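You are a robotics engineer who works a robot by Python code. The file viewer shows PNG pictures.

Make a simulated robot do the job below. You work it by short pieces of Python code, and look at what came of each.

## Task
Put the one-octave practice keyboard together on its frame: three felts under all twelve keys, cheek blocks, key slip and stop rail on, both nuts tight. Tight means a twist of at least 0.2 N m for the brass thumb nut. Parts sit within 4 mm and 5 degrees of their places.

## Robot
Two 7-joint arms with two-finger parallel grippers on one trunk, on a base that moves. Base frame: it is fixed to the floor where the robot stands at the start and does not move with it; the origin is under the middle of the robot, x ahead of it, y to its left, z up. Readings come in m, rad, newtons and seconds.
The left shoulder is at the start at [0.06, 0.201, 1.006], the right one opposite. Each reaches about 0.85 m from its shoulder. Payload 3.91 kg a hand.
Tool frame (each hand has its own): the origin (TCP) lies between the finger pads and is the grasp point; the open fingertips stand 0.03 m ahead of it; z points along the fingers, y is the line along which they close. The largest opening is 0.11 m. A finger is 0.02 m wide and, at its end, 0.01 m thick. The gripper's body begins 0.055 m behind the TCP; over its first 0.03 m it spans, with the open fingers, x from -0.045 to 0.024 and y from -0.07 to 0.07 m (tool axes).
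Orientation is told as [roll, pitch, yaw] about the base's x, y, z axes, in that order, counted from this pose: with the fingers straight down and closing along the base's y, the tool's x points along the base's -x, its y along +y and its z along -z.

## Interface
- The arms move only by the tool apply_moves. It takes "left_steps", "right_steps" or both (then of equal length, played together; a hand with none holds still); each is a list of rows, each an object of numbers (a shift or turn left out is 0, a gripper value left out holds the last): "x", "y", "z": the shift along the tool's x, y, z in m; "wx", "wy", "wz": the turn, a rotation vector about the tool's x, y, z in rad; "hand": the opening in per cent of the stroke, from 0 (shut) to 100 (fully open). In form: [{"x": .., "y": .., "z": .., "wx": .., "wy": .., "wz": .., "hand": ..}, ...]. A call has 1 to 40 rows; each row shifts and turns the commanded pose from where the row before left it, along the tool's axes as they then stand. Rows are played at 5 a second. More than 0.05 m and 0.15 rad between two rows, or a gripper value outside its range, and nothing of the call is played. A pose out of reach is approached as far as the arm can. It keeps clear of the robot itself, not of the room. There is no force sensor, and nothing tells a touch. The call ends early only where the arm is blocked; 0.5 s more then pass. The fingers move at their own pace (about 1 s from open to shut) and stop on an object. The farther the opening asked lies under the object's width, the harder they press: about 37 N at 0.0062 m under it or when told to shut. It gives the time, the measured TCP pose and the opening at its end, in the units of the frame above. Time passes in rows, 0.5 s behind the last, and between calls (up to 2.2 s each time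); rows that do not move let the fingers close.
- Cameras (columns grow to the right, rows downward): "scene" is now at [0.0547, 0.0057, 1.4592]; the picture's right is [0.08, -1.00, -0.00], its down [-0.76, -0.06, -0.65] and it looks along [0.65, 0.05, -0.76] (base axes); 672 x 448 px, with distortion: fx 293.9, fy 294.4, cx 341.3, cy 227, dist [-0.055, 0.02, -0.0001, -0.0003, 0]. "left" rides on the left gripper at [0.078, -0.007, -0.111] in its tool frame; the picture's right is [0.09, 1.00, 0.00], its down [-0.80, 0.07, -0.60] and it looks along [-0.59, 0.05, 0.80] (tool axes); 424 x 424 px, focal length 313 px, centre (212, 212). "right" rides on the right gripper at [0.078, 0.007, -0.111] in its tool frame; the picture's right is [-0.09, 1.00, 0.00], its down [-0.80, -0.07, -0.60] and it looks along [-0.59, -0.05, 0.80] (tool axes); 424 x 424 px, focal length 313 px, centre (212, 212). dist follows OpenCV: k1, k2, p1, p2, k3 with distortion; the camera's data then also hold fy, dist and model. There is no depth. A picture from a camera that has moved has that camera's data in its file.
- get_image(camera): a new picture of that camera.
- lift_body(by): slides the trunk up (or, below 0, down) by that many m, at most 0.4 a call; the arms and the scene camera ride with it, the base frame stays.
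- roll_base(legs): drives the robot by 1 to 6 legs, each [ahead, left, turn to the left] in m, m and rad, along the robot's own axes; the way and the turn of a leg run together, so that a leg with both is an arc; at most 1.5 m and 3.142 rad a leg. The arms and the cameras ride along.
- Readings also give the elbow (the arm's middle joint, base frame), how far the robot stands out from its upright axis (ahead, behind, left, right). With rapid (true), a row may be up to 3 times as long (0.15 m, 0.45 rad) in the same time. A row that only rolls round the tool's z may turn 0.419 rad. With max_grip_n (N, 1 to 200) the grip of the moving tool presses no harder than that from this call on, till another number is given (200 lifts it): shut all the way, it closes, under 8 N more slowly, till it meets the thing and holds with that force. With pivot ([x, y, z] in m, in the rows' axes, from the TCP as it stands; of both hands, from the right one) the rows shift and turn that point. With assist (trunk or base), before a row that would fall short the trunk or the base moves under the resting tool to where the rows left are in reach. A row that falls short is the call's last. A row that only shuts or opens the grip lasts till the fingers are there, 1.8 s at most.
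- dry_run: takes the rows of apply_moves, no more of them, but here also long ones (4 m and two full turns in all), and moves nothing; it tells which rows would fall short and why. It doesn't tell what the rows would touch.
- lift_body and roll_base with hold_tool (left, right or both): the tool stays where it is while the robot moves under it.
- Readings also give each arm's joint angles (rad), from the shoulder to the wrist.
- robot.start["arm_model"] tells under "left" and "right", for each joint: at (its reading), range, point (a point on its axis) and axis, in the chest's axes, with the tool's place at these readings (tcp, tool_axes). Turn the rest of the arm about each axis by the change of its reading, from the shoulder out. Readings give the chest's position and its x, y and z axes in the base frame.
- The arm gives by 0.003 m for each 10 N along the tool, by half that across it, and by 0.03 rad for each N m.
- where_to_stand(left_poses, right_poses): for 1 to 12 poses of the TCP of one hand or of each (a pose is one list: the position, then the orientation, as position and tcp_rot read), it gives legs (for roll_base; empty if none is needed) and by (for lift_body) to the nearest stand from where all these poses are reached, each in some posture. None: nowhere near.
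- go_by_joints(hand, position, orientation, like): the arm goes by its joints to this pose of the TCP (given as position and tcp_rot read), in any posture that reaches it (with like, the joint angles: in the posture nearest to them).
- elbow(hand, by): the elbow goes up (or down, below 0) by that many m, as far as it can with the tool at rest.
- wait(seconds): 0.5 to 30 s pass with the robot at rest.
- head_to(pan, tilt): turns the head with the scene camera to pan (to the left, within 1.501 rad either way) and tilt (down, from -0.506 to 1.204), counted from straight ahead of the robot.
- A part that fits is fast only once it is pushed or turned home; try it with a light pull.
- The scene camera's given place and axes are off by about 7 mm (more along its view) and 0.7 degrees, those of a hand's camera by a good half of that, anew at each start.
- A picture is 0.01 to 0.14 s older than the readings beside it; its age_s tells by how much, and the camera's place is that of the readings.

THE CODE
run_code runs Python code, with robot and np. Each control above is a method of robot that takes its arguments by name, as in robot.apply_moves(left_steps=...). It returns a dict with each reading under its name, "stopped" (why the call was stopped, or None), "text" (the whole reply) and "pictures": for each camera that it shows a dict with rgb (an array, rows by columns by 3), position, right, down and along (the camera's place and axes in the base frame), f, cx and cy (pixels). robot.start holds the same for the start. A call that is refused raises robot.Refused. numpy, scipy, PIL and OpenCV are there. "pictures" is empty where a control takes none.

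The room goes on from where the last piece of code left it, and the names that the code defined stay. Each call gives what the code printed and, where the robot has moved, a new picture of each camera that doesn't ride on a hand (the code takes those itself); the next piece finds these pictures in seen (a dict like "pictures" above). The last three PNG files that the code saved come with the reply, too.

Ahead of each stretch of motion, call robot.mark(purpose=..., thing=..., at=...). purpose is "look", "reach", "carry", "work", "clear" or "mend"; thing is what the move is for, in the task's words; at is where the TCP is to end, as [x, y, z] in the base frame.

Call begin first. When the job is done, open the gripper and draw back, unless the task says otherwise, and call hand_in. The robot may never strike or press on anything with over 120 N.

Request:
begin()

```text
The code runs in /workdir/runs/start0.
t: 0.0
left_position: [0.4454, 0.0145, 1.0867]
left_tcp_rot: [-0.001, 0.002, 0.0]
left_grip_width: 0.1097
left_joint angles: [-0.667, 0.532, -0.075, 1.319, -0.25, 1.496, 0.642]
left_elbow: [0.194, 0.2035, 1.3151]
right_position: [0.3404, -0.2884, 1.0787]
right_tcp_rot: [0.002, 0.001, -0.001]
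right_grip_width: 0.1102
right_joint angles: [-0.234, -0.087, -0.166, 1.805, -0.367, 1.457, 0.117]
right_elbow: [0.0302, -0.3241, 1.3178]
trunk travel left (down, up): [-0.45, 0.14]
robot x, y, heading: [0.0003, 0.0002, 0.002]
stands out: [0.498, 0.287, 0.298, 0.389]
chest position: [0.0013, -0.0011, 1.0057]
chest axes: [[1.0, 0.0, -0.0014], [0.0, 1.0, 0.0007], [0.0014, -0.0007, 1.0]]
head pan, tilt: [0.08, 0.86]
at 0 s; pictures: scene
```

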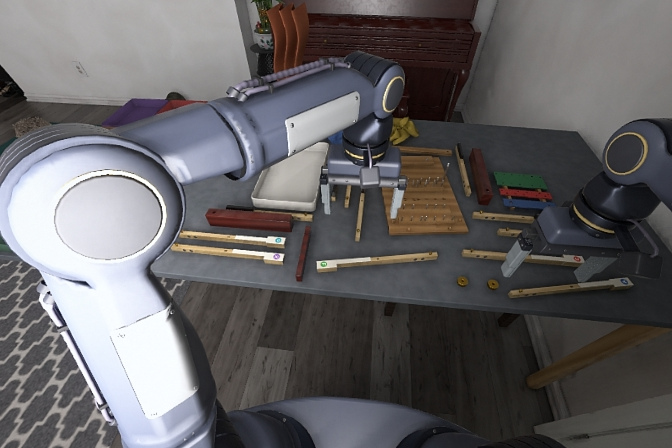

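```python
import numpy as np, cv2, json
from PIL import Image
print(robot.start.keys())
for k,v in robot.start.items():
    if k not in ('pictures','text'): print(k, v)
P={}
for c in ['scene','left','right']:
    r=robot.get_image(camera=c)
    p=r['pictures'][c]; P[c]=p
    print(c,{k:v for k,v in p.items() if k!='rgb'})
Image.fromarray(P['scene']['rgb']).resize((2016,1344),Image.BICUBIC).save('s.png')
Image.fromarray(P['left']['rgb']).resize((1060,1060),Image.BICUBIC).save('l.png')
Image.fromarray(P['right']['rgb']).resize((1060,1060),Image.BICUBIC).save('r.png')
```

```text
dict_keys(['stopped', 'text', 't', 'left_position', 'left_tcp_rot', 'left_grip_width', 'left_joint angles', 'left_elbow', 'right_position', 'right_tcp_rot', 'right_grip_width', 'right_joint angles', 'right_elbow', 'trunk travel left (down, up)', 'robot x, y, heading', 'stands out', 'chest position', 'chest axes', 'head pan, tilt', 'pictures', 'arm_model'])
stopped None
t 0.0
left_position [0.4454, 0.0145, 1.0867]
left_tcp_rot [-0.001, 0.002, 0.0]
left_grip_width 0.1097
left_joint angles [-0.667, 0.532, -0.075, 1.319, -0.25, 1.496, 0.642]
left_elbow [0.194, 0.2035, 1.3151]
right_position [0.3404, -0.2884, 1.0787]
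right_tcp_rot [0.002, 0.001, -0.001]
right_grip_width 0.1102
right_joint angles [-0.234, -0.087, -0.166, 1.805, -0.367, 1.457, 0.117]
right_elbow [0.0302, -0.3241, 1.3178]
trunk travel left (down, up) [-0.45, 0.14]
robot x, y, heading [0.0003, 0.0002, 0.002]
stands out [0.498, 0.287, 0.298, 0.389]
chest position [0.0013, -0.0011, 1.0057]
chest axes [[1.0, 0.0, -0.0014], [0.0, 1.0, 0.0007], [0.0014, -0.0007, 1.0]]
head pan, tilt [0.08, 0.86]
arm_model {'left': {'at': [-0.66654, 0.53215, -0.07522, 1.31929, -0.25028, 1.49505, 0.64246], 'range': [[-2.25147, 2.25147], [-1.46608, 2.05949], [-2.56563, 2.56563], [0.03491, 2.6529], [-2.86234, 2.86234], [-2.00713, 2.00713], [-3.00197, 3.00197]], 'point': [[0.0588, 0.1468, -0.151], [0.0586, 0.2021, 0.0002], [0.0989, 0.2022, 0.0932], [0.193, 0.2025, 0.3103], [0.2727, 0.1429, 0.3029], [0.4421, 0.0161, 0.2873], [0.4423, 0.0161, 0.2173]], 'axis': [[-0.0013, 0.3435, 0.9392], [0.6187, 0.7381, -0.2691], [-0.3976, -0.0014, -0.9176], [0.566, 0.7868, -0.2464], [-0.7985, 0.5975, 0.0739], [0.5992, 0.8006, 0.0006], [-0.0018, 0.0006, 1.0]], 'slides': [False, False, False, False, False, False, False], 'tcp': [0.4425, 0.016, 0.0823], 'tool_axes': [[-1.0, 0.0, -0.0018], [0.0, 1.0, -0.0006], [0.0018, -0.0006, -1.0]]}, 'right': {'at': [-0.23335, -0.08779, -0.16493, 1.80415, -0.36582, 1.45718, 0.11711], 'range': [[-2.25147, 2.25147], [-1.46608, 2.05949], [-2.56563, 2.56563], [0.03491, 2.6529], [-2.86234, 2.86234], [-2.00713, 2.00713], [-3.00197, 3.00197]], 'point': [[0.0588, -0.1457, -0.1508], [0.0586, -0.2007, 0.0004], [0.0499, -0.2372, 0.0946], [0.0294, -0.3224, 0.3144], [0.1279, -0.3108, 0.3032], [0.3373, -0.2862, 0.2795], [0.3374, -0.2862, 0.2095]], 'axis': [[0.0013, 0.3423, -0.9396], [-0.2317, 0.9141, 0.3327], [-0.0866, -0.36, 0.9289], [-0.0694,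 0.9323, 0.3549], [0.9869, 0.1161, -0.1119], [-0.1169, 0.9931, -0.0006], [0.0016, -0.0004, -1.0]], 'slides': [False, False, False, False, False, False, False], 'tcp': [0.3376, -0.2863, 0.0745], 'tool_axes': [[-1.0, -0.0001, -0.0016], [-0.0001, 1.0, -0.0004], [0.0016, -0.0004, -1.0]]}}
scene {'position': array([0.0547, 0.0057, 1.4592]), 'right': array([ 8.040e-02, -9.968e-01, -8.000e-04]), 'down': array([-0.7562, -0.0605, -0.6516]), 'along': array([ 0.6494,  0.053 , -0.7586]), 'f': 293.9, 'cx': 341.3, 'cy': 227.0, 'fy': 294.4, 'dist': array([-0.055 ,  0.02  , -0.0001, -0.0003,  0.    ]), 'model': 'radial', 'age_s': 0.09}
left {'position': array([0.3678, 0.0082, 1.1989]), 'right': array([-0.0871,  0.9962,  0.0014]), 'down': array([0.8009, 0.0693, 0.5947]), 'along': array([ 0.5923,  0.0529, -0.8039]), 'f': 312.7, 'cx': 212.0, 'cy': 212.0, 'age_s': 0.118}
right {'position': array([ 0.2616, -0.2816,  1.1911]), 'right': array([ 8.800e-02,  9.961e-01, -1.000e-04]), 'down': array([ 0.8017, -0.0707,  0.5935]), 'along': array([ 0.5912, -0.0524, -0.8048]), 'f': 312.7, 'cx': 212.0, 'cy': 212.0, 'age_s': 0.099}
at 0 s; pictures: l.png, r.png
```

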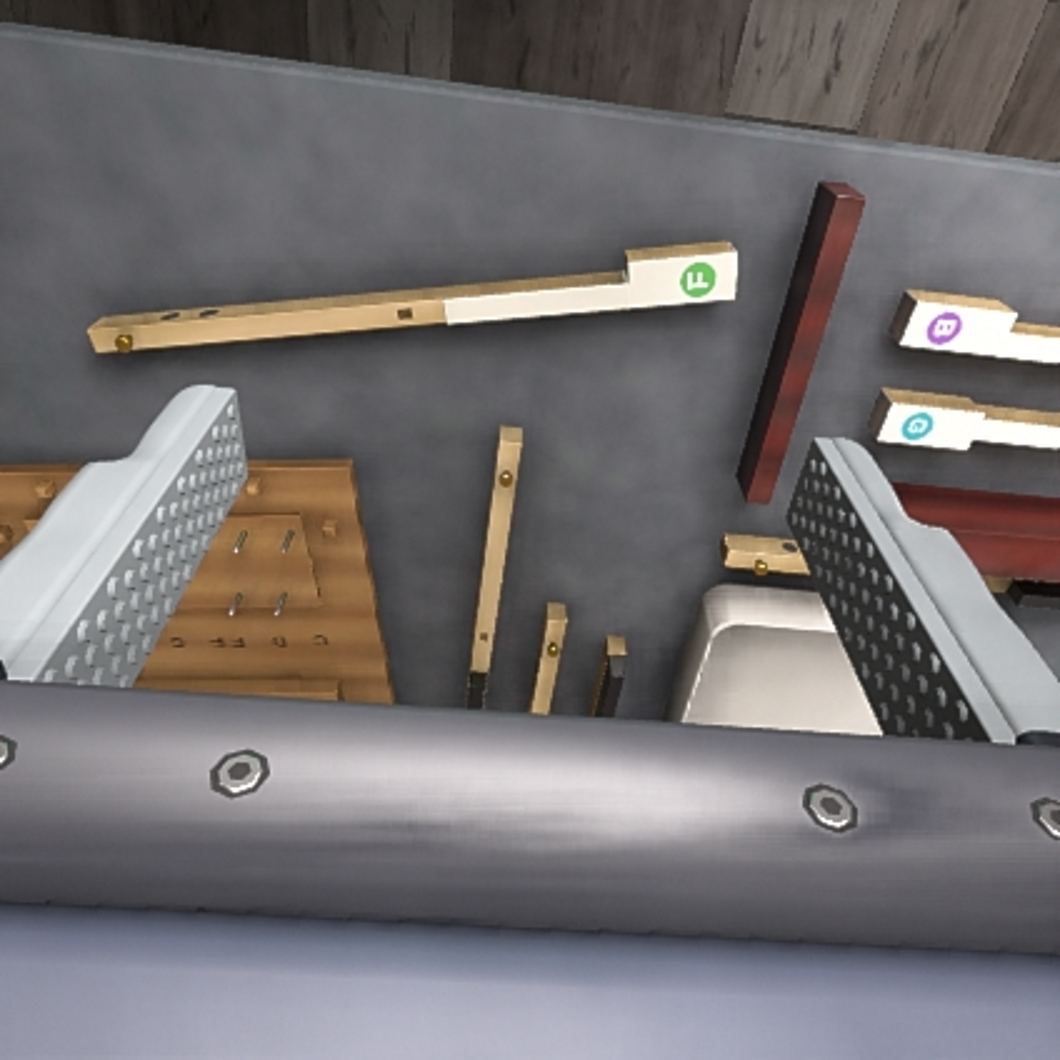

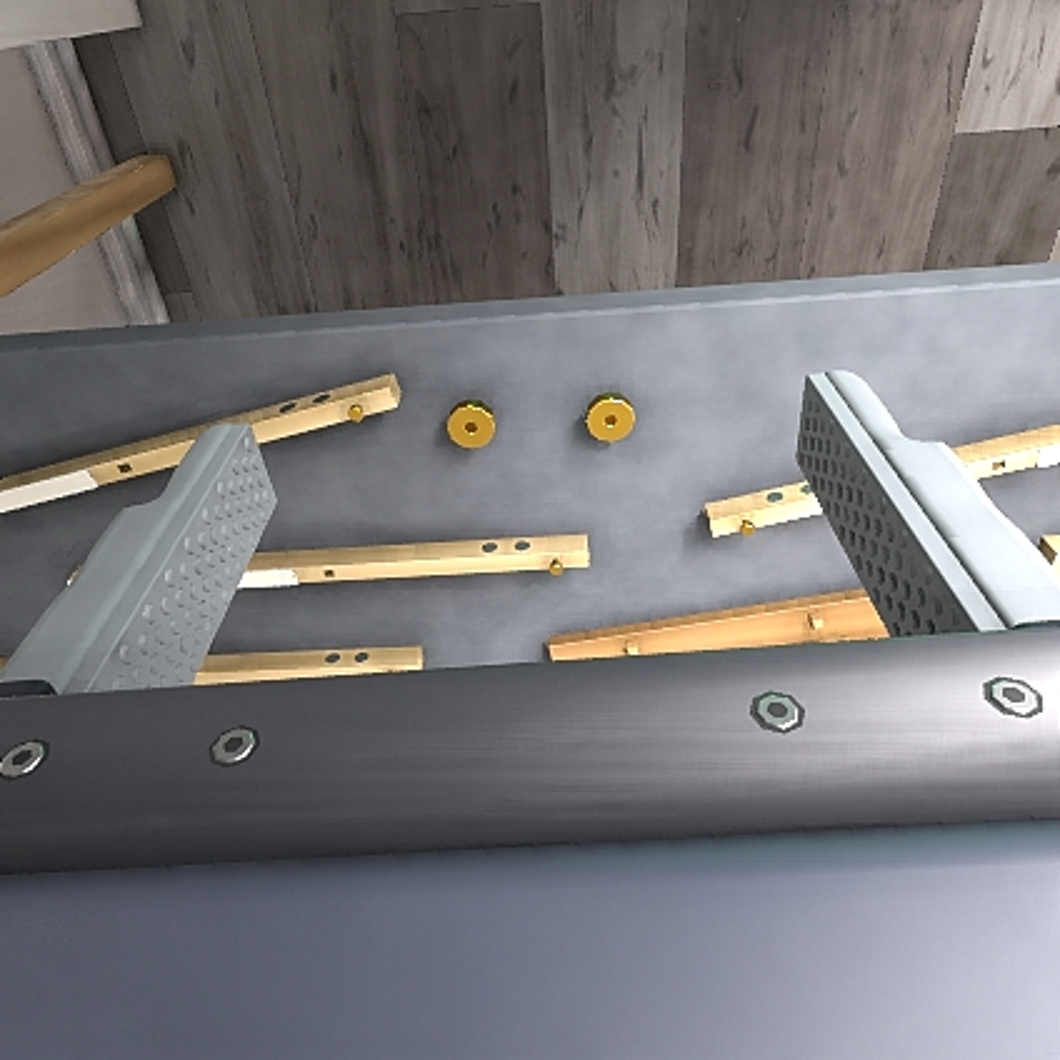

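View /workdir/runs/start0/s.png

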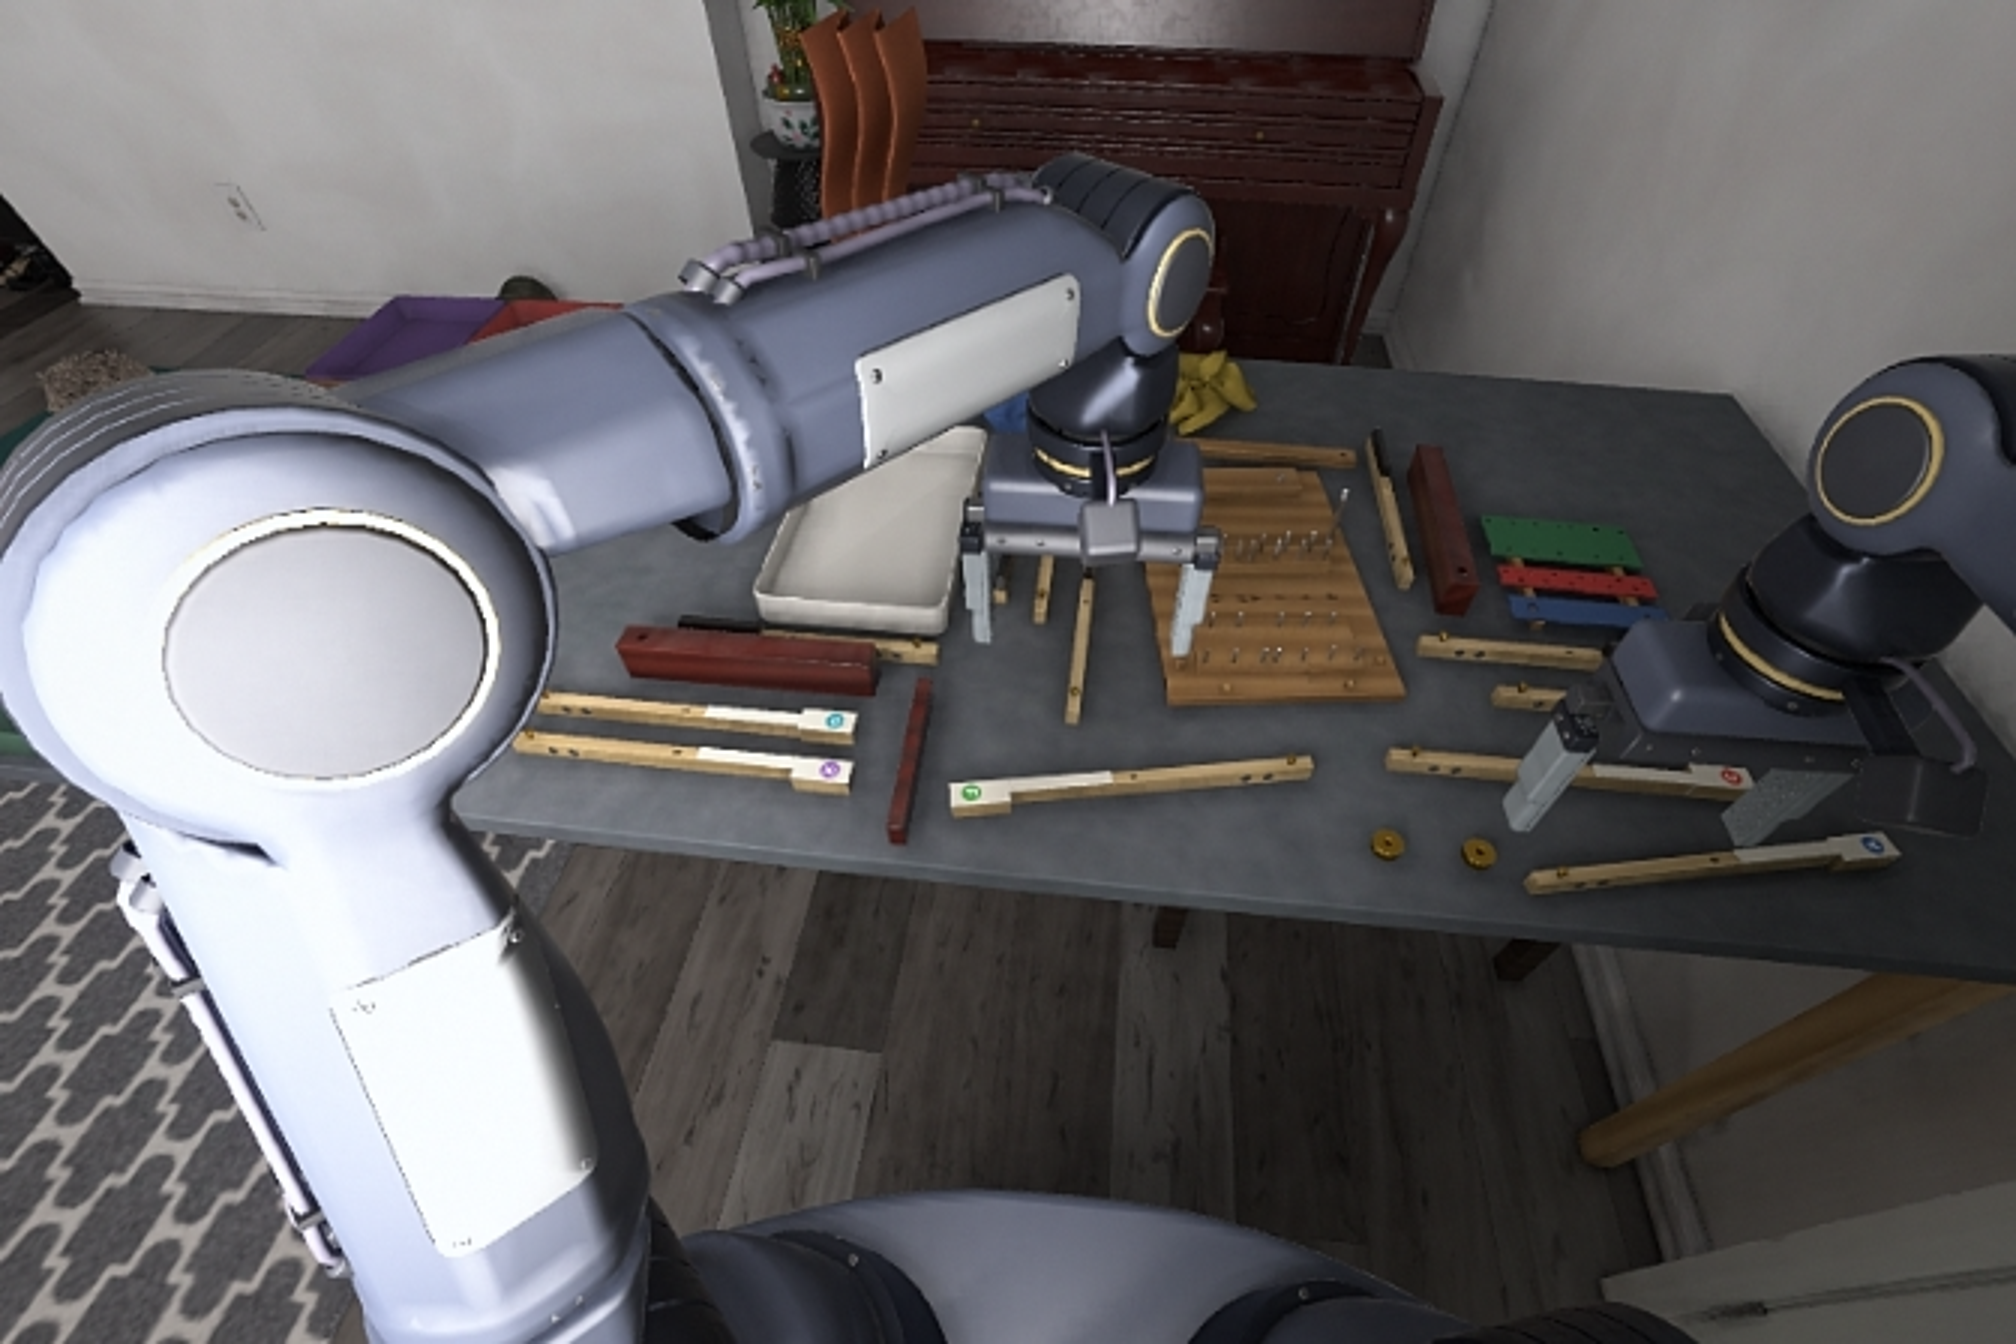

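```python
import numpy as np, cv2, os
from scipy.spatial.transform import Rotation as Rot
np.set_printoptions(precision=4, suppress=True, linewidth=150)
def camR(p): 
    R=np.array([p['right'],p['down'],p['along']],float)
    u,s,vt=np.linalg.svd(R); return u@vt
def Kof(p): return np.array([[p['f'],0,p['cx']],[0,p.get('fy',p['f']),p['cy']],[0,0,1.]])
def ray(p,u,v):
    d=np.array(p.get('dist',np.zeros(5)),float)
    n=cv2.undistortPointsIter(np.array([[[u,v]]],float),Kof(p),d,None,None,(3,50,1e-9))[0,0]
    w=camR(p).T@np.array([n[0],n[1],1.]); return np.array(p['position'],float), w/np.linalg.norm(w)
def proj(p,X):
    X=np.atleast_2d(np.array(X,float)); c=(X-p['position'])@camR(p).T
    d=np.array(p.get('dist',np.zeros(5)),float)
    uv,_=cv2.projectPoints(c,np.zeros(3),np.zeros(3),Kof(p),d); return uv[:,0,:]
def onz(p,u,v,z):
    o,d=ray(p,u,v); return o+d*(z-o[2])/d[2]
def tri(obs):
    A=np.zeros((3,3));b=np.zeros(3);rs=[]
    for p,u,v in obs:
        o,d=ray(p,u,v);M=np.eye(3)-np.outer(d,d);A+=M;b+=M@o;rs.append((o,M))
    X=np.linalg.solve(A,b); return X,[round(float(np.linalg.norm(M@(X-o))),4) for o,M in rs]
def crop(p,u0,v0,u1,v1,s,name,grid=20,gam=1.0):
    im=p['rgb'][v0:v1,u0:u1]
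    if gam!=1: im=(255*(im/255.)**gam).astype(np.uint8)
    im=cv2.resize(im,None,fx=s,fy=s,interpolation=cv2.INTER_CUBIC).copy()
    if grid:
        for u in range((u0//grid+1)*grid,u1,grid):
            x=int((u-u0+.5)*s); cv2.line(im,(x,0),(x,8),(255,255,0),1); cv2.putText(im,str(u),(x-12,20),0,0.4,(255,255,0),1)
        for v in range((v0//grid+1)*grid,v1,grid):
            y=int((v-v0+.5)*s); cv2.line(im,(0,y),(8,y),(255,255,0),1); cv2.putText(im,str(v),(10,y+4),0,0.4,(255,255,0),1)
    Image.fromarray(im).save(name)
P0=dict(P)
S,L,Rr=P['scene'],P['left'],P['right']
f=lambda a,s:(a+.5)/s-.5
print('F',tri([(S,f(970,3),f(792,3)),(L,f(698,2.5),f(279,2.5))]))
print('Fcap',tri([(S,f(1292,3),f(760,3)),(L,f(123,2.5),f(343,2.5)),(Rr,f(748,2.5),f(528,2.5))]))
print('B',tri([(S,f(829,3),f(769,3)),(L,f(944,2.5),f(328,2.5))]))
print('G',tri([(S,f(835,3),f(720,3)),(L,f(917,2.5),f(425,2.5))]))
print('n1',tri([(S,f(1387,3),f(842,3)),(Rr,f(611,2.5),f(420,2.5))]))
print('n2',tri([(S,f(1478,3),f(851,3)),(Rr,f(471,2.5),f(427,2.5))]))
crop(S,370,130,570,260,6,'a.png',gam=0.7)
crop(S,160,130,400,300,5,'b.png',gam=0.8)
```

```text
F (array([0.4911, 0.098 , 0.7995]), [0.0083, 0.0083])
Fcap (array([ 0.5354, -0.1852,  0.8266]), [0.0123, 0.0081, 0.0052])
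B (array([0.4958, 0.2224, 0.819 ]), [0.0088, 0.0088])
G (array([0.5462, 0.2261, 0.8261]), [0.0087, 0.0087])
n1 (array([ 0.4486, -0.2587,  0.836 ]), [0.0066, 0.0066])
n2 (array([ 0.4432, -0.3295,  0.8407]), [0.0072, 0.0072])
at 0 s; pictures: a.png, b.png
```

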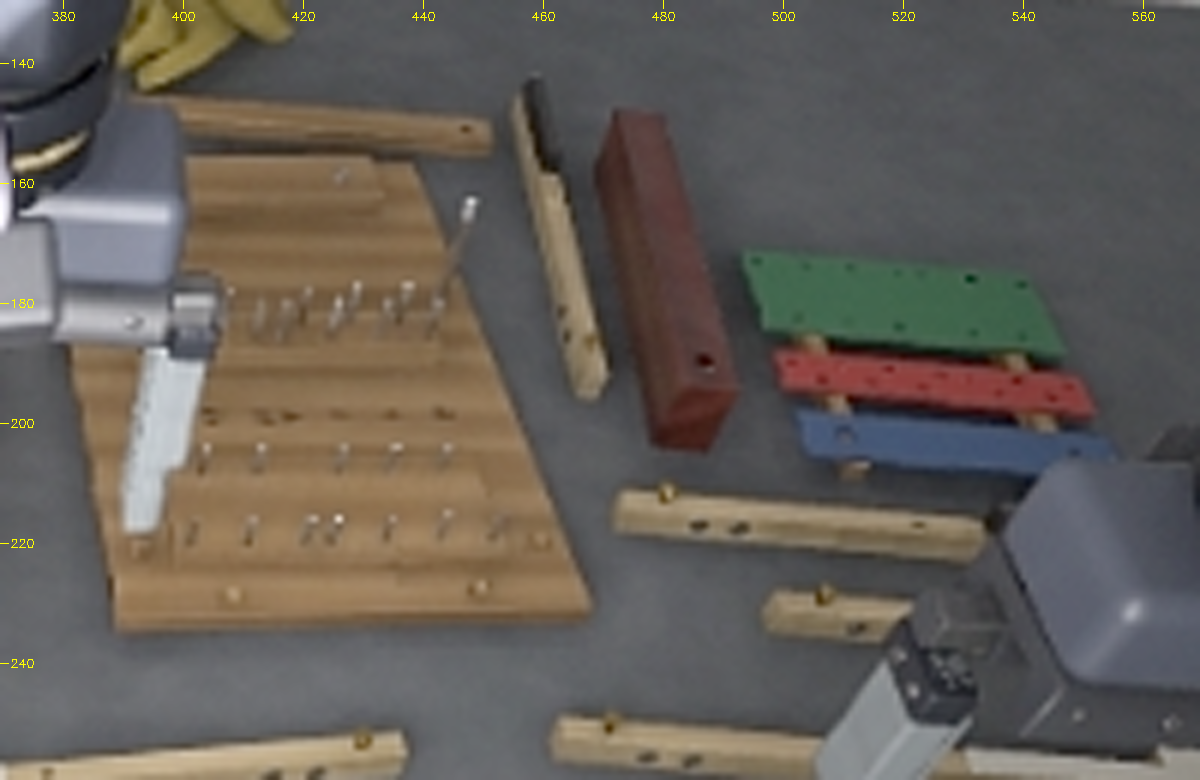

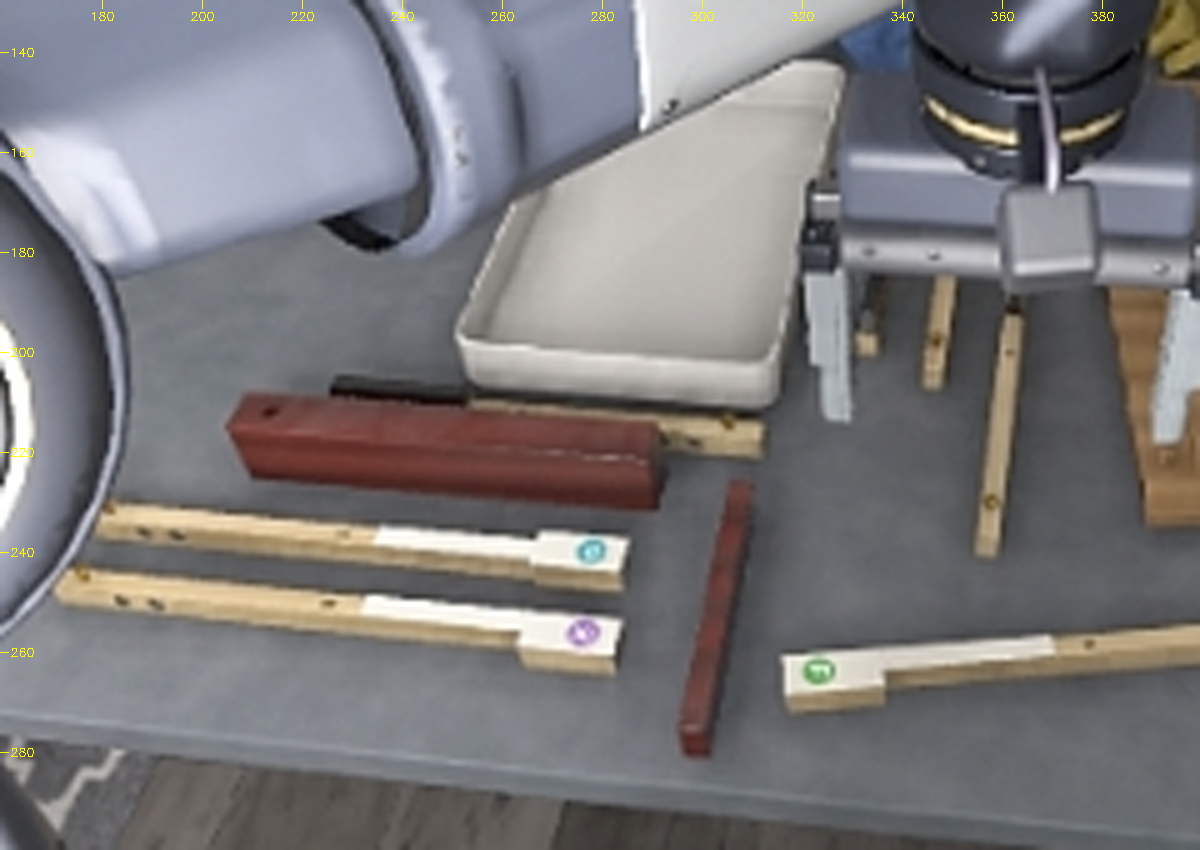

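```python
zt=0.81
for n,(u,v,z) in dict(frameFL=(389,234.5,zt),frameFR=(468,231.5,zt),frameBR=(438.5,157,zt+.012),stoprailR=(451,152,zt+.01),greenTL=(493,171.5,zt+.02),greenTR=(541,175,zt+.02),greenBL=(497,184.5,zt+.02),greenBR=(547,189,zt+.02),
  redBL=(500,194,zt+.02),redBR=(552,199,zt+.02),blueBL=(504,205.5,zt+.02),cheekRfar=(476,148,zt+.05),cheekRnear=(486,195,zt+.05),
  edgeL=(160,272,zt),edgeM=(400,297,zt),edgeR=(660,323,zt),farR=(576,131,zt),legR=(533,385,0),legA=(388,315,0),legB=(505,326,0),base=(340,397,0.3),Bend=(171,247,zt+.02),Aend=(632,281,zt+.02)).items():
    print(n,onz(S,u,v,z))
import inspect
print([a for a in dir(robot) if not a.startswith('_')])
```

```text
frameFL [ 0.5932 -0.0869  0.81  ]
frameFR [ 0.6226 -0.3168  0.81  ]
frameBR [ 0.9616 -0.2747  0.822 ]
stoprailR [ 1.0003 -0.3269  0.82  ]
greenTL [ 0.8844 -0.4487  0.83  ]
greenTR [ 0.8809 -0.6122  0.83  ]
greenBL [ 0.8167 -0.4444  0.83  ]
greenBR [ 0.8092 -0.6057  0.83  ]
redBL [ 0.7709 -0.4417  0.83  ]
redBR [ 0.7622 -0.6038  0.83  ]
blueBL [ 0.7194 -0.4399  0.83  ]
cheekRfar [ 0.9745 -0.4004  0.86  ]
cheekRnear [ 0.7285 -0.376   0.86  ]
edgeL [0.4179 0.5119 0.81  ]
edgeM [ 0.3988 -0.109   0.81  ]
edgeR [ 0.3748 -0.7174  0.81  ]
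farR [ 1.2213 -0.8946  0.81  ]
legR [ 0.4257 -0.8432 -0.    ]
legA [ 0.7193 -0.1848  0.    ]
legB [ 0.7012 -0.7885  0.    ]
base [0.2629 0.0279 0.3   ]
Bend [0.4854 0.5039 0.83  ]
Aend [ 0.4734 -0.694   0.83  ]
['Refused', 'start']
at 0 s; pictures: none, as the robot has not moved
```

```python
for (u,v) in [(0,43),(530,105),(1059,178)]: print('L edge',onz(L,f(u,2.5),f(v,2.5),0.81))
for (u,v) in [(0,352),(530,315),(1059,283)]: print('R edge',onz(Rr,f(u,2.5),f(v,2.5),0.81))
for (u,v) in [(250,410),(300,430),(435,427),(345,447)]:
    print((u,v),[onz(S,u,v,z) for z in (0.75,0.85,0.95)])
crop(S,160,360,560,448,3,'a.png',gam=0.6)
for y in (-0.16,):
  for x in (0.9,0.94,1.0):
    print(x,robot.where_to_stand(right_poses=[[x,y,0.85,0,0,1.69]]))
```

```text
L edge [ 0.418  -0.2123  0.81  ]
L edge [0.4217 0.0131 0.81  ]
L edge [0.4303 0.2604 0.81  ]
R edge [ 0.4027 -0.5703  0.81  ]
R edge [ 0.4071 -0.2949  0.81  ]
R edge [ 0.4138 -0.0348  0.81  ]
(250, 410) [array([0.1411, 0.206 , 0.75  ]), array([0.1289, 0.1777, 0.85  ]), array([0.1167, 0.1495, 0.95  ])]
(300, 430) [array([0.1152, 0.0951, 0.75  ]), array([0.1067, 0.0825, 0.85  ]), array([0.0982, 0.0699, 0.95  ])]
(435, 427) [array([ 0.1414, -0.1788,  0.75  ]), array([ 0.1292, -0.1528,  0.85  ]), array([ 0.1169, -0.1268,  0.95  ])]
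(345, 447) [array([0.0944, 0.0021, 0.75  ]), array([0.0888, 0.0026, 0.85  ]), array([0.0832, 0.0031, 0.95  ])]
0.9 {'stopped': None, 'text': 'legs: [[0.375, 0.0, 0.0]]\nby: 0.1', 'legs': [[0.375, 0.0, 0.0]], 'by': 0.1, 'pictures': {}}
0.94 {'stopped': None, 'text': 'legs: [[0.375, 0.0, 0.0]]\nby: 0.1', 'legs': [[0.375, 0.0, 0.0]], 'by': 0.1, 'pictures': {}}
1.0 {'stopped': None, 'text': 'legs: [[0.375, 0.0, 0.0], [0.0, 0.0, 0.262]]\nby: 0.1', 'legs': [[0.375, 0.0, 0.0], [0.0, 0.0, 0.262]], 'by': 0.1, 'pictures': {}}
at 0 s; pictures: scene, a.png
```

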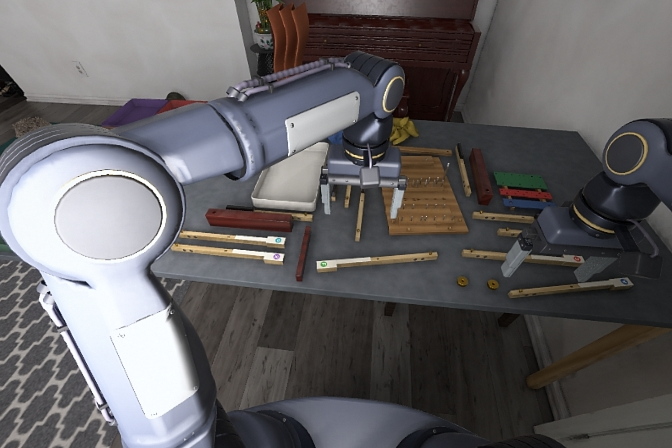

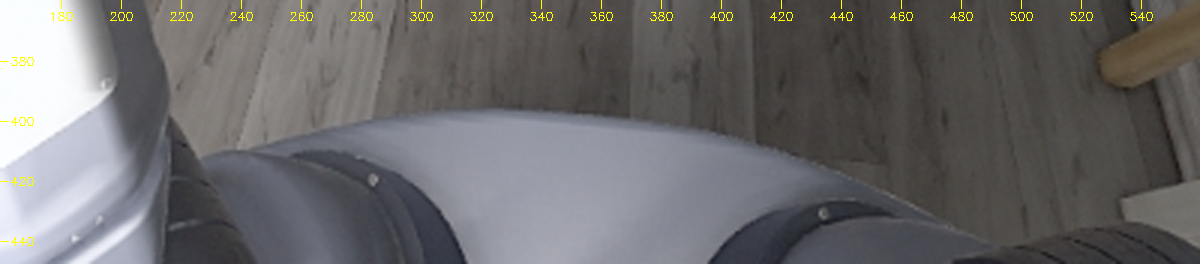

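```python
import pickle
SH=[]   # all pictures with readings
def shot(cam,tag=''):
    r=robot.get_image(camera=cam); p=dict(r['pictures'][cam]); p['cam']=cam; p['tag']=tag
    p['rd']={k:v for k,v in r.items() if k not in('pictures','text')}; p['last']={k:v for k,v in LAST.items() if k not in('pictures','text')}
    SH.append(p); p['id']=len(SH)-1; return p
LAST=robot.start
for c in ['scene','left','right']:
    p=dict(P0[c]); p['cam']=c; p['tag']='start'; p['last']={k:v for k,v in LAST.items() if k not in('pictures','text')}; SH.append(p); p['id']=len(SH)-1
robot.mark(purpose='reach',thing='felts and frame',at=[0.59,-0.39,1.08])
LAST=robot.lift_body(by=0.10,hold_tool='both'); print(LAST['text'])
LAST=robot.roll_base(legs=[[0.25,-0.10,0.0]]); print(LAST['text'])
S=shot('scene');L=shot('left');Rr=shot('right')
print(L['rd'])
crop(L,0,0,424,300,3,'l.png');crop(Rr,0,0,424,300,3,'r.png')
```

```text
t: 2.2
left_position: [0.4452, 0.0144, 1.0862]
left_tcp_rot: [0.001, 0.002, 0.0]
left_grip_width: 0.1097
left_joint angles: [-0.621, 0.599, -0.093, 1.546, -0.265, 1.196, 0.661]
left_elbow: [0.2141, 0.1899, 1.4052]
right_position: [0.3417, -0.2889, 1.0768]
right_tcp_rot: [0.002, 0.001, -0.001]
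right_grip_width: 0.1102
right_joint angles: [-0.195, 0.005, -0.267, 2.035, -0.389, 1.108, 0.106]
right_elbow: [0.0624, -0.3187, 1.4233]
trunk travel left (down, up): [-0.55, 0.04]
robot x, y, heading: [0.0003, 0.0002, 0.002]
stands out: [0.498, 0.287, 0.297, 0.381]
chest position: [0.002, -0.0008, 1.1063]
chest axes: [[1.0, 0.0, -0.0015], [0.0, 1.0, 0.0007], [0.0015, -0.0007, 1.0]]
head pan, tilt: [0.08, 0.86]
t: 4.5
left_position: [0.6971, -0.0909, 1.0862]
left_tcp_rot: [0.001, 0.004, -0.005]
left_grip_width: 0.1097
left_joint angles: [-0.62, 0.599, -0.093, 1.545, -0.265, 1.199, 0.66]
left_elbow: [0.4675, 0.0925, 1.4077]
right_position: [0.5917, -0.3921, 1.0787]
right_tcp_rot: [0.002, 0.004, -0.005]
right_grip_width: 0.1102
right_joint angles: [-0.195, 0.005, -0.267, 2.033, -0.389, 1.11, 0.106]
right_elbow: [0.313, -0.4204, 1.4244]
trunk travel left (down, up): [-0.55, 0.04]
robot x, y, heading: [0.2514, -0.1028, -0.003]
stands out: [0.499, 0.287, 0.297, 0.381]
chest position: [0.2535, -0.104, 1.1059]
chest axes: [[1.0, -0.0044, -0.0018], [0.0044, 1.0, 0.0008], [0.0018, -0.0008, 1.0]]
head pan, tilt: [0.08, 0.86]
{'stopped': None, 'taken': ''}
at 4 s; pictures: scene, l.png, r.png
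```

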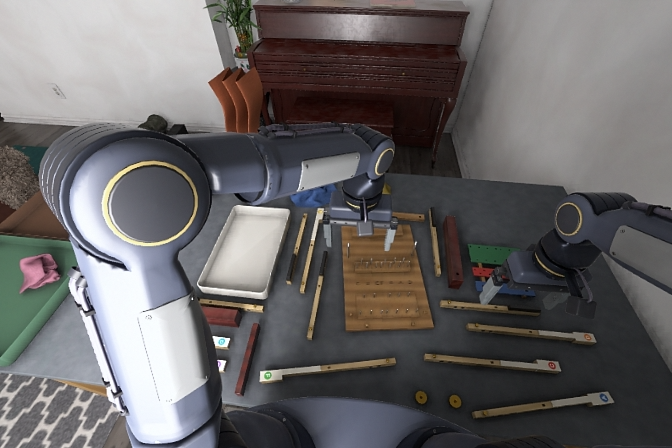

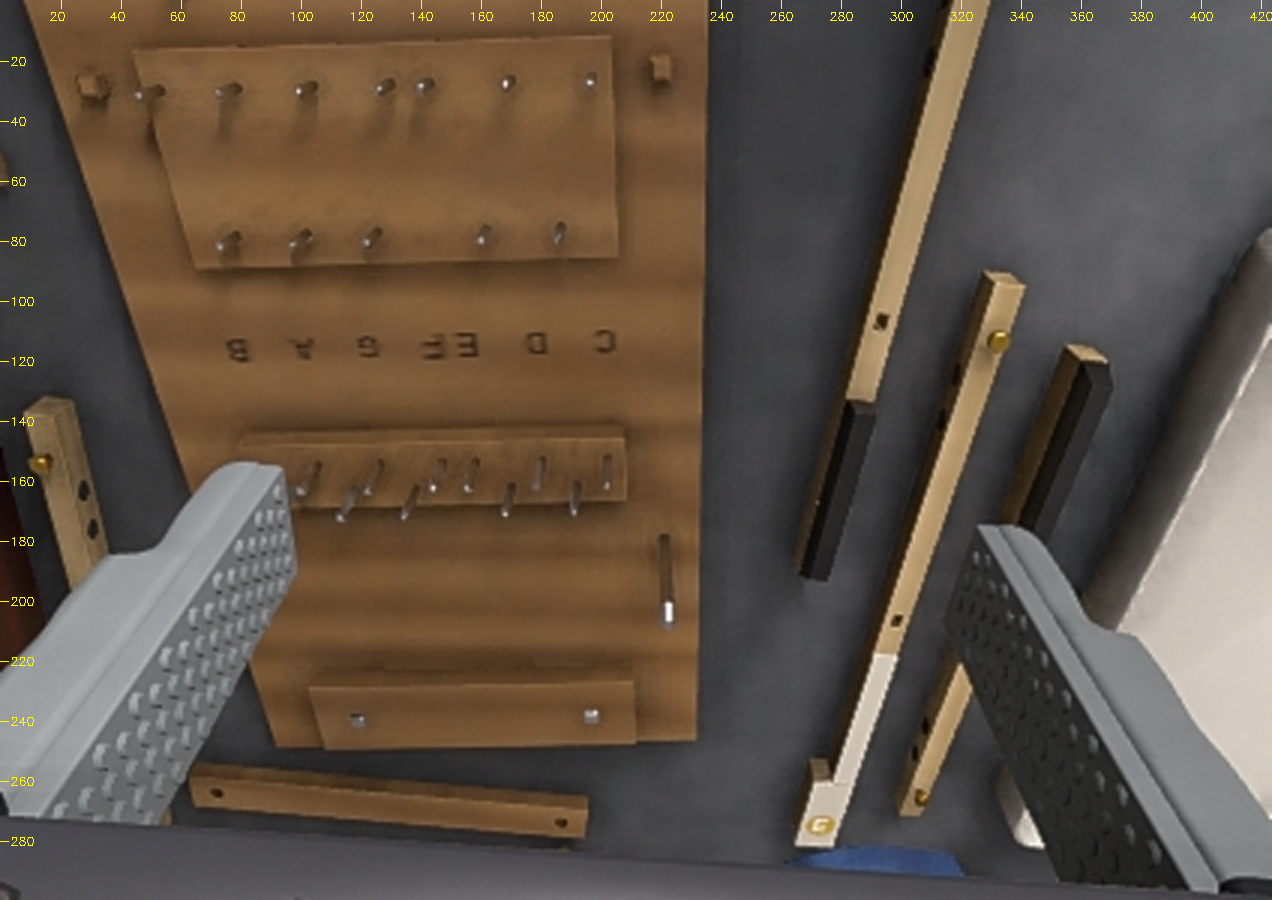

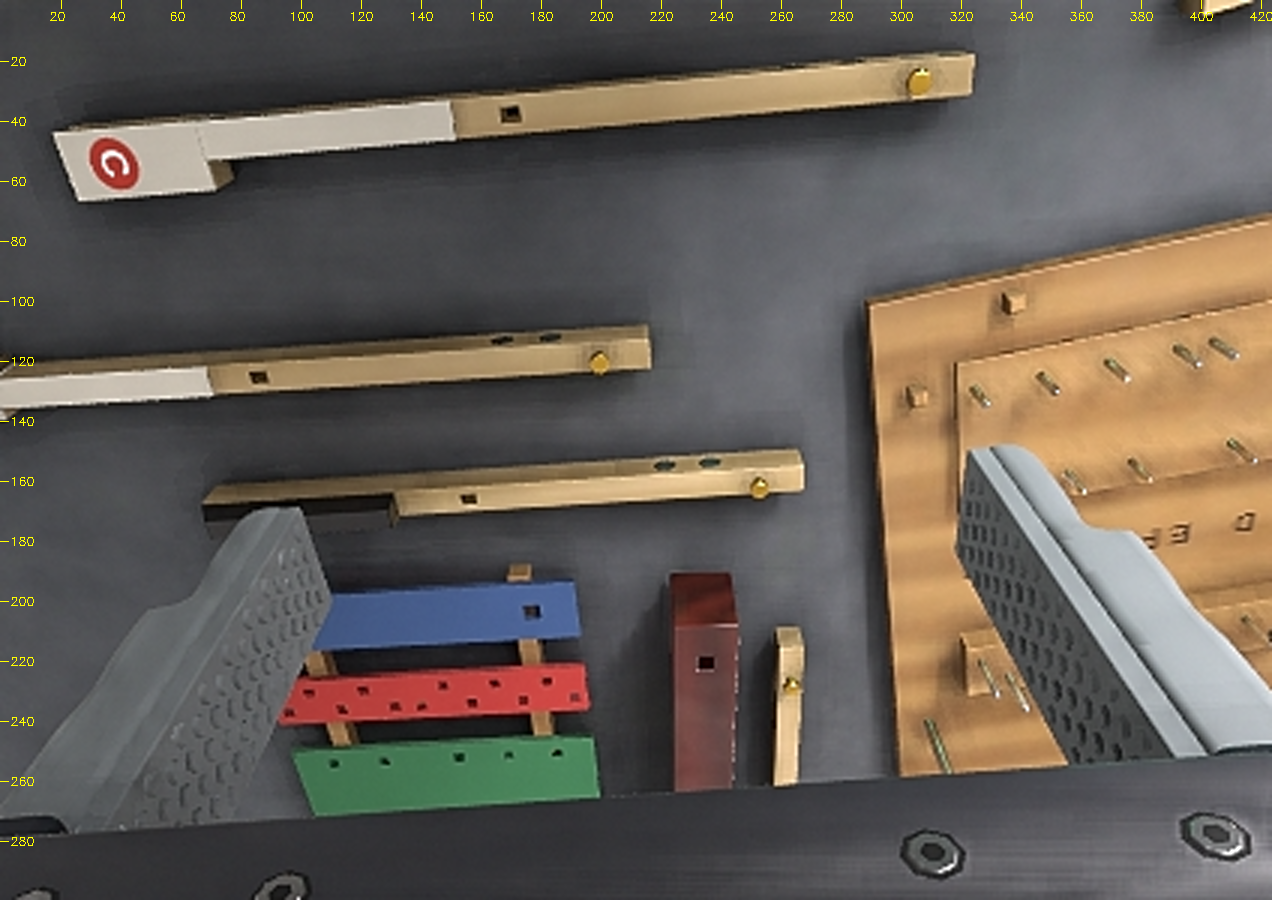

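```python
crop(S,270,195,470,345,6,'a.png',gam=0.7)
crop(S,410,195,630,430,5,'b.png',gam=0.7)
crop(L,20,0,250,130,6,'c.png',gam=0.7,grid=10)
```

```text
at 4 s; pictures: a.png, b.png, c.png
```

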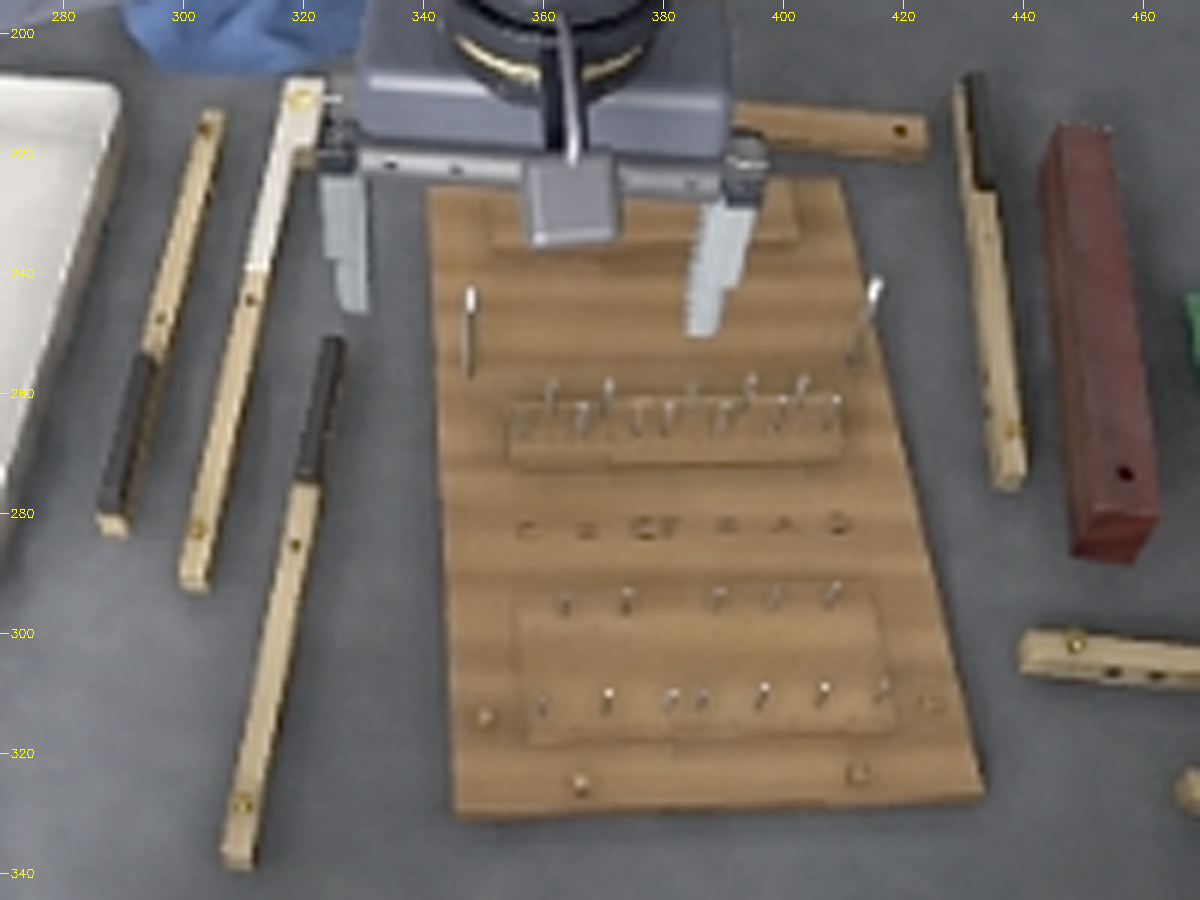

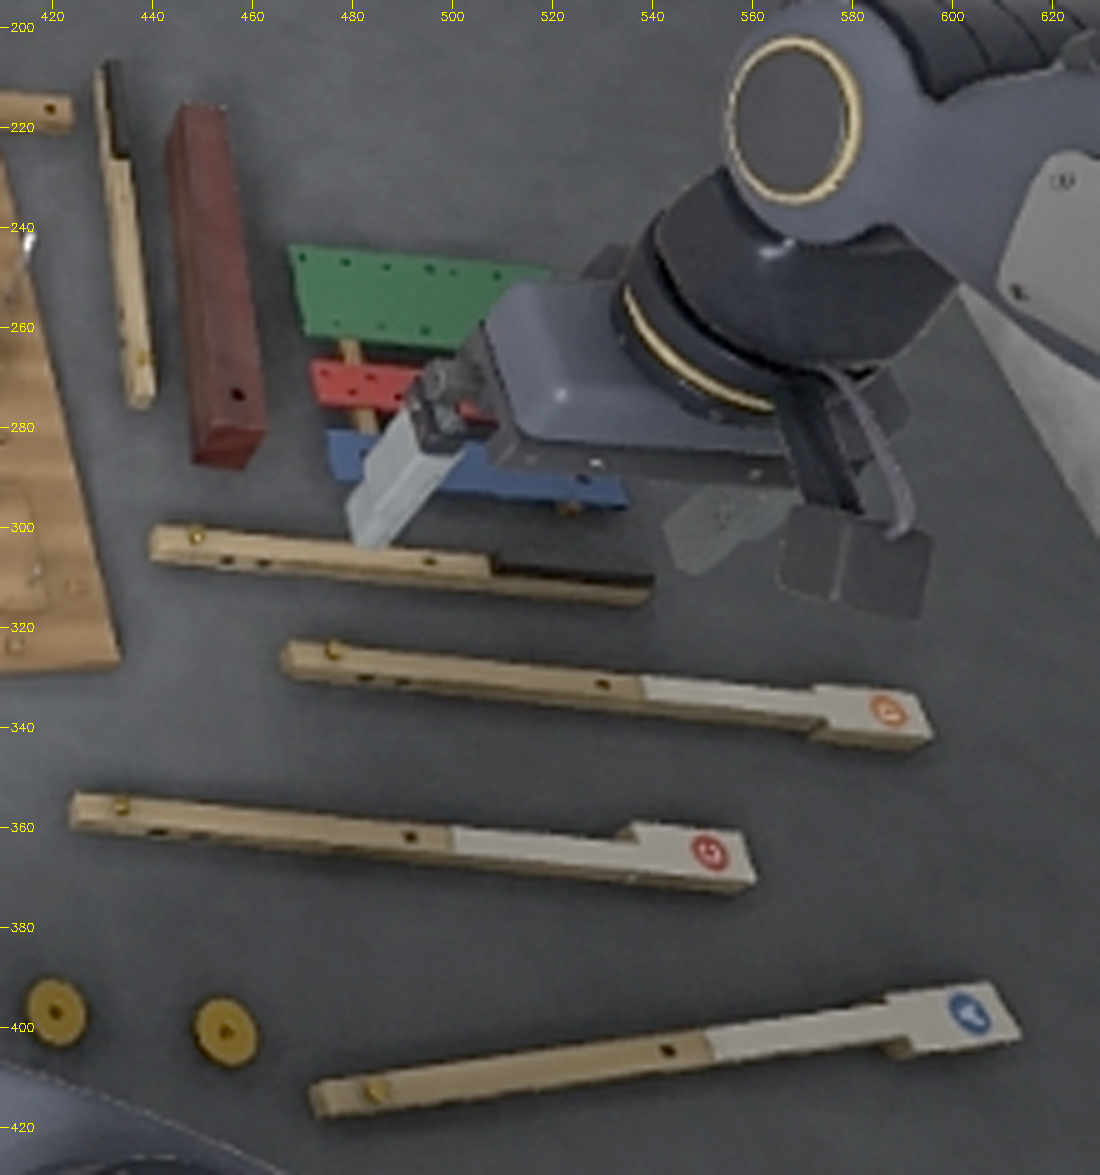

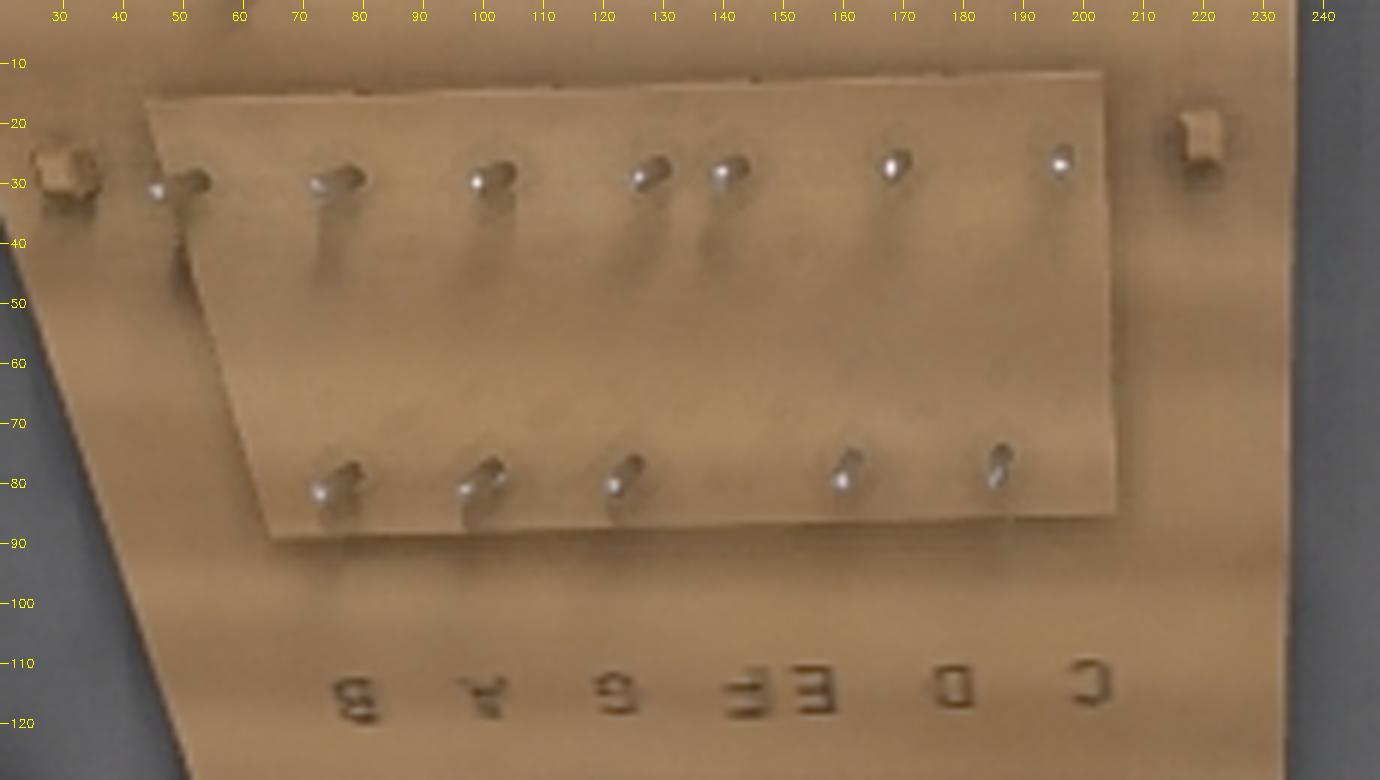

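```python
R0=np.diag([-1.,1,-1])
def Rof(rpy): return Rot.from_euler('xyz',rpy).as_matrix()@R0
def rpyof(R): return Rot.from_matrix(R@R0.T).as_euler('xyz')
def toolT(r,h): return np.array(r[h+'_position'],float),Rof(r[h+'_tcp_rot'])
for p in SH:
    if p['cam']!='scene':
        t,R=toolT(p['last'],p['cam']); print(p['id'],p['cam'],R.T@(p['position']-t), (camR(p)@R).ravel())
    else:
        c=np.array(p['last']['chest position']); A=np.array(p['last']['chest axes']); print(p['id'],A@(p['position']-c),(camR(p)@A.T).ravel())
a=robot.get_image(camera='left')['pictures']['left']; print(a['position'],L['position'],a['along'],L['along'])
print(np.abs(a['rgb'].astype(int)-L['rgb']).mean())
crop(L,60,130,250,290,7,'a.png',gam=0.7,grid=10)
crop(Rr,280,60,424,270,6,'b.png',gam=0.9,grid=10)
crop(Rr,80,180,280,280,7,'c.png',gam=0.8,grid=10)
```

```text
0 [0.0528 0.0071 0.4536] [ 0.0804 -0.9968  0.     -0.7553 -0.0609 -0.6526  0.6505  0.0525 -0.7577]
1 left [ 0.0778 -0.0064 -0.112 ] [ 0.0871  0.9962 -0.0022 -0.7998  0.0687 -0.5964 -0.594   0.0537  0.8027]
2 right [ 0.0789  0.0069 -0.1123] [-0.087   0.9962  0.0021 -0.8012 -0.0687 -0.5945 -0.5921 -0.0534  0.8041]
3 [0.0527 0.0069 0.4534] [ 0.0804 -0.9968  0.     -0.7553 -0.0609 -0.6526  0.6505  0.0524 -0.7577]
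4 left [ 0.0779 -0.0063 -0.1116] [ 0.0881  0.9961  0.0006 -0.8     0.0711 -0.5958 -0.5936  0.052   0.8031]
5 right [ 0.079   0.0059 -0.1125] [-0.0869  0.9962  0.0001 -0.8006 -0.0698 -0.5951 -0.5928 -0.0518  0.8036]
[ 0.6196 -0.0969  1.1981] [ 0.6196 -0.0969  1.1981] [ 0.5906  0.0499 -0.8054] [ 0.5906  0.0499 -0.8054]
2.1406898955737512
at 4 s; pictures: a.png, b.png, c.png
```

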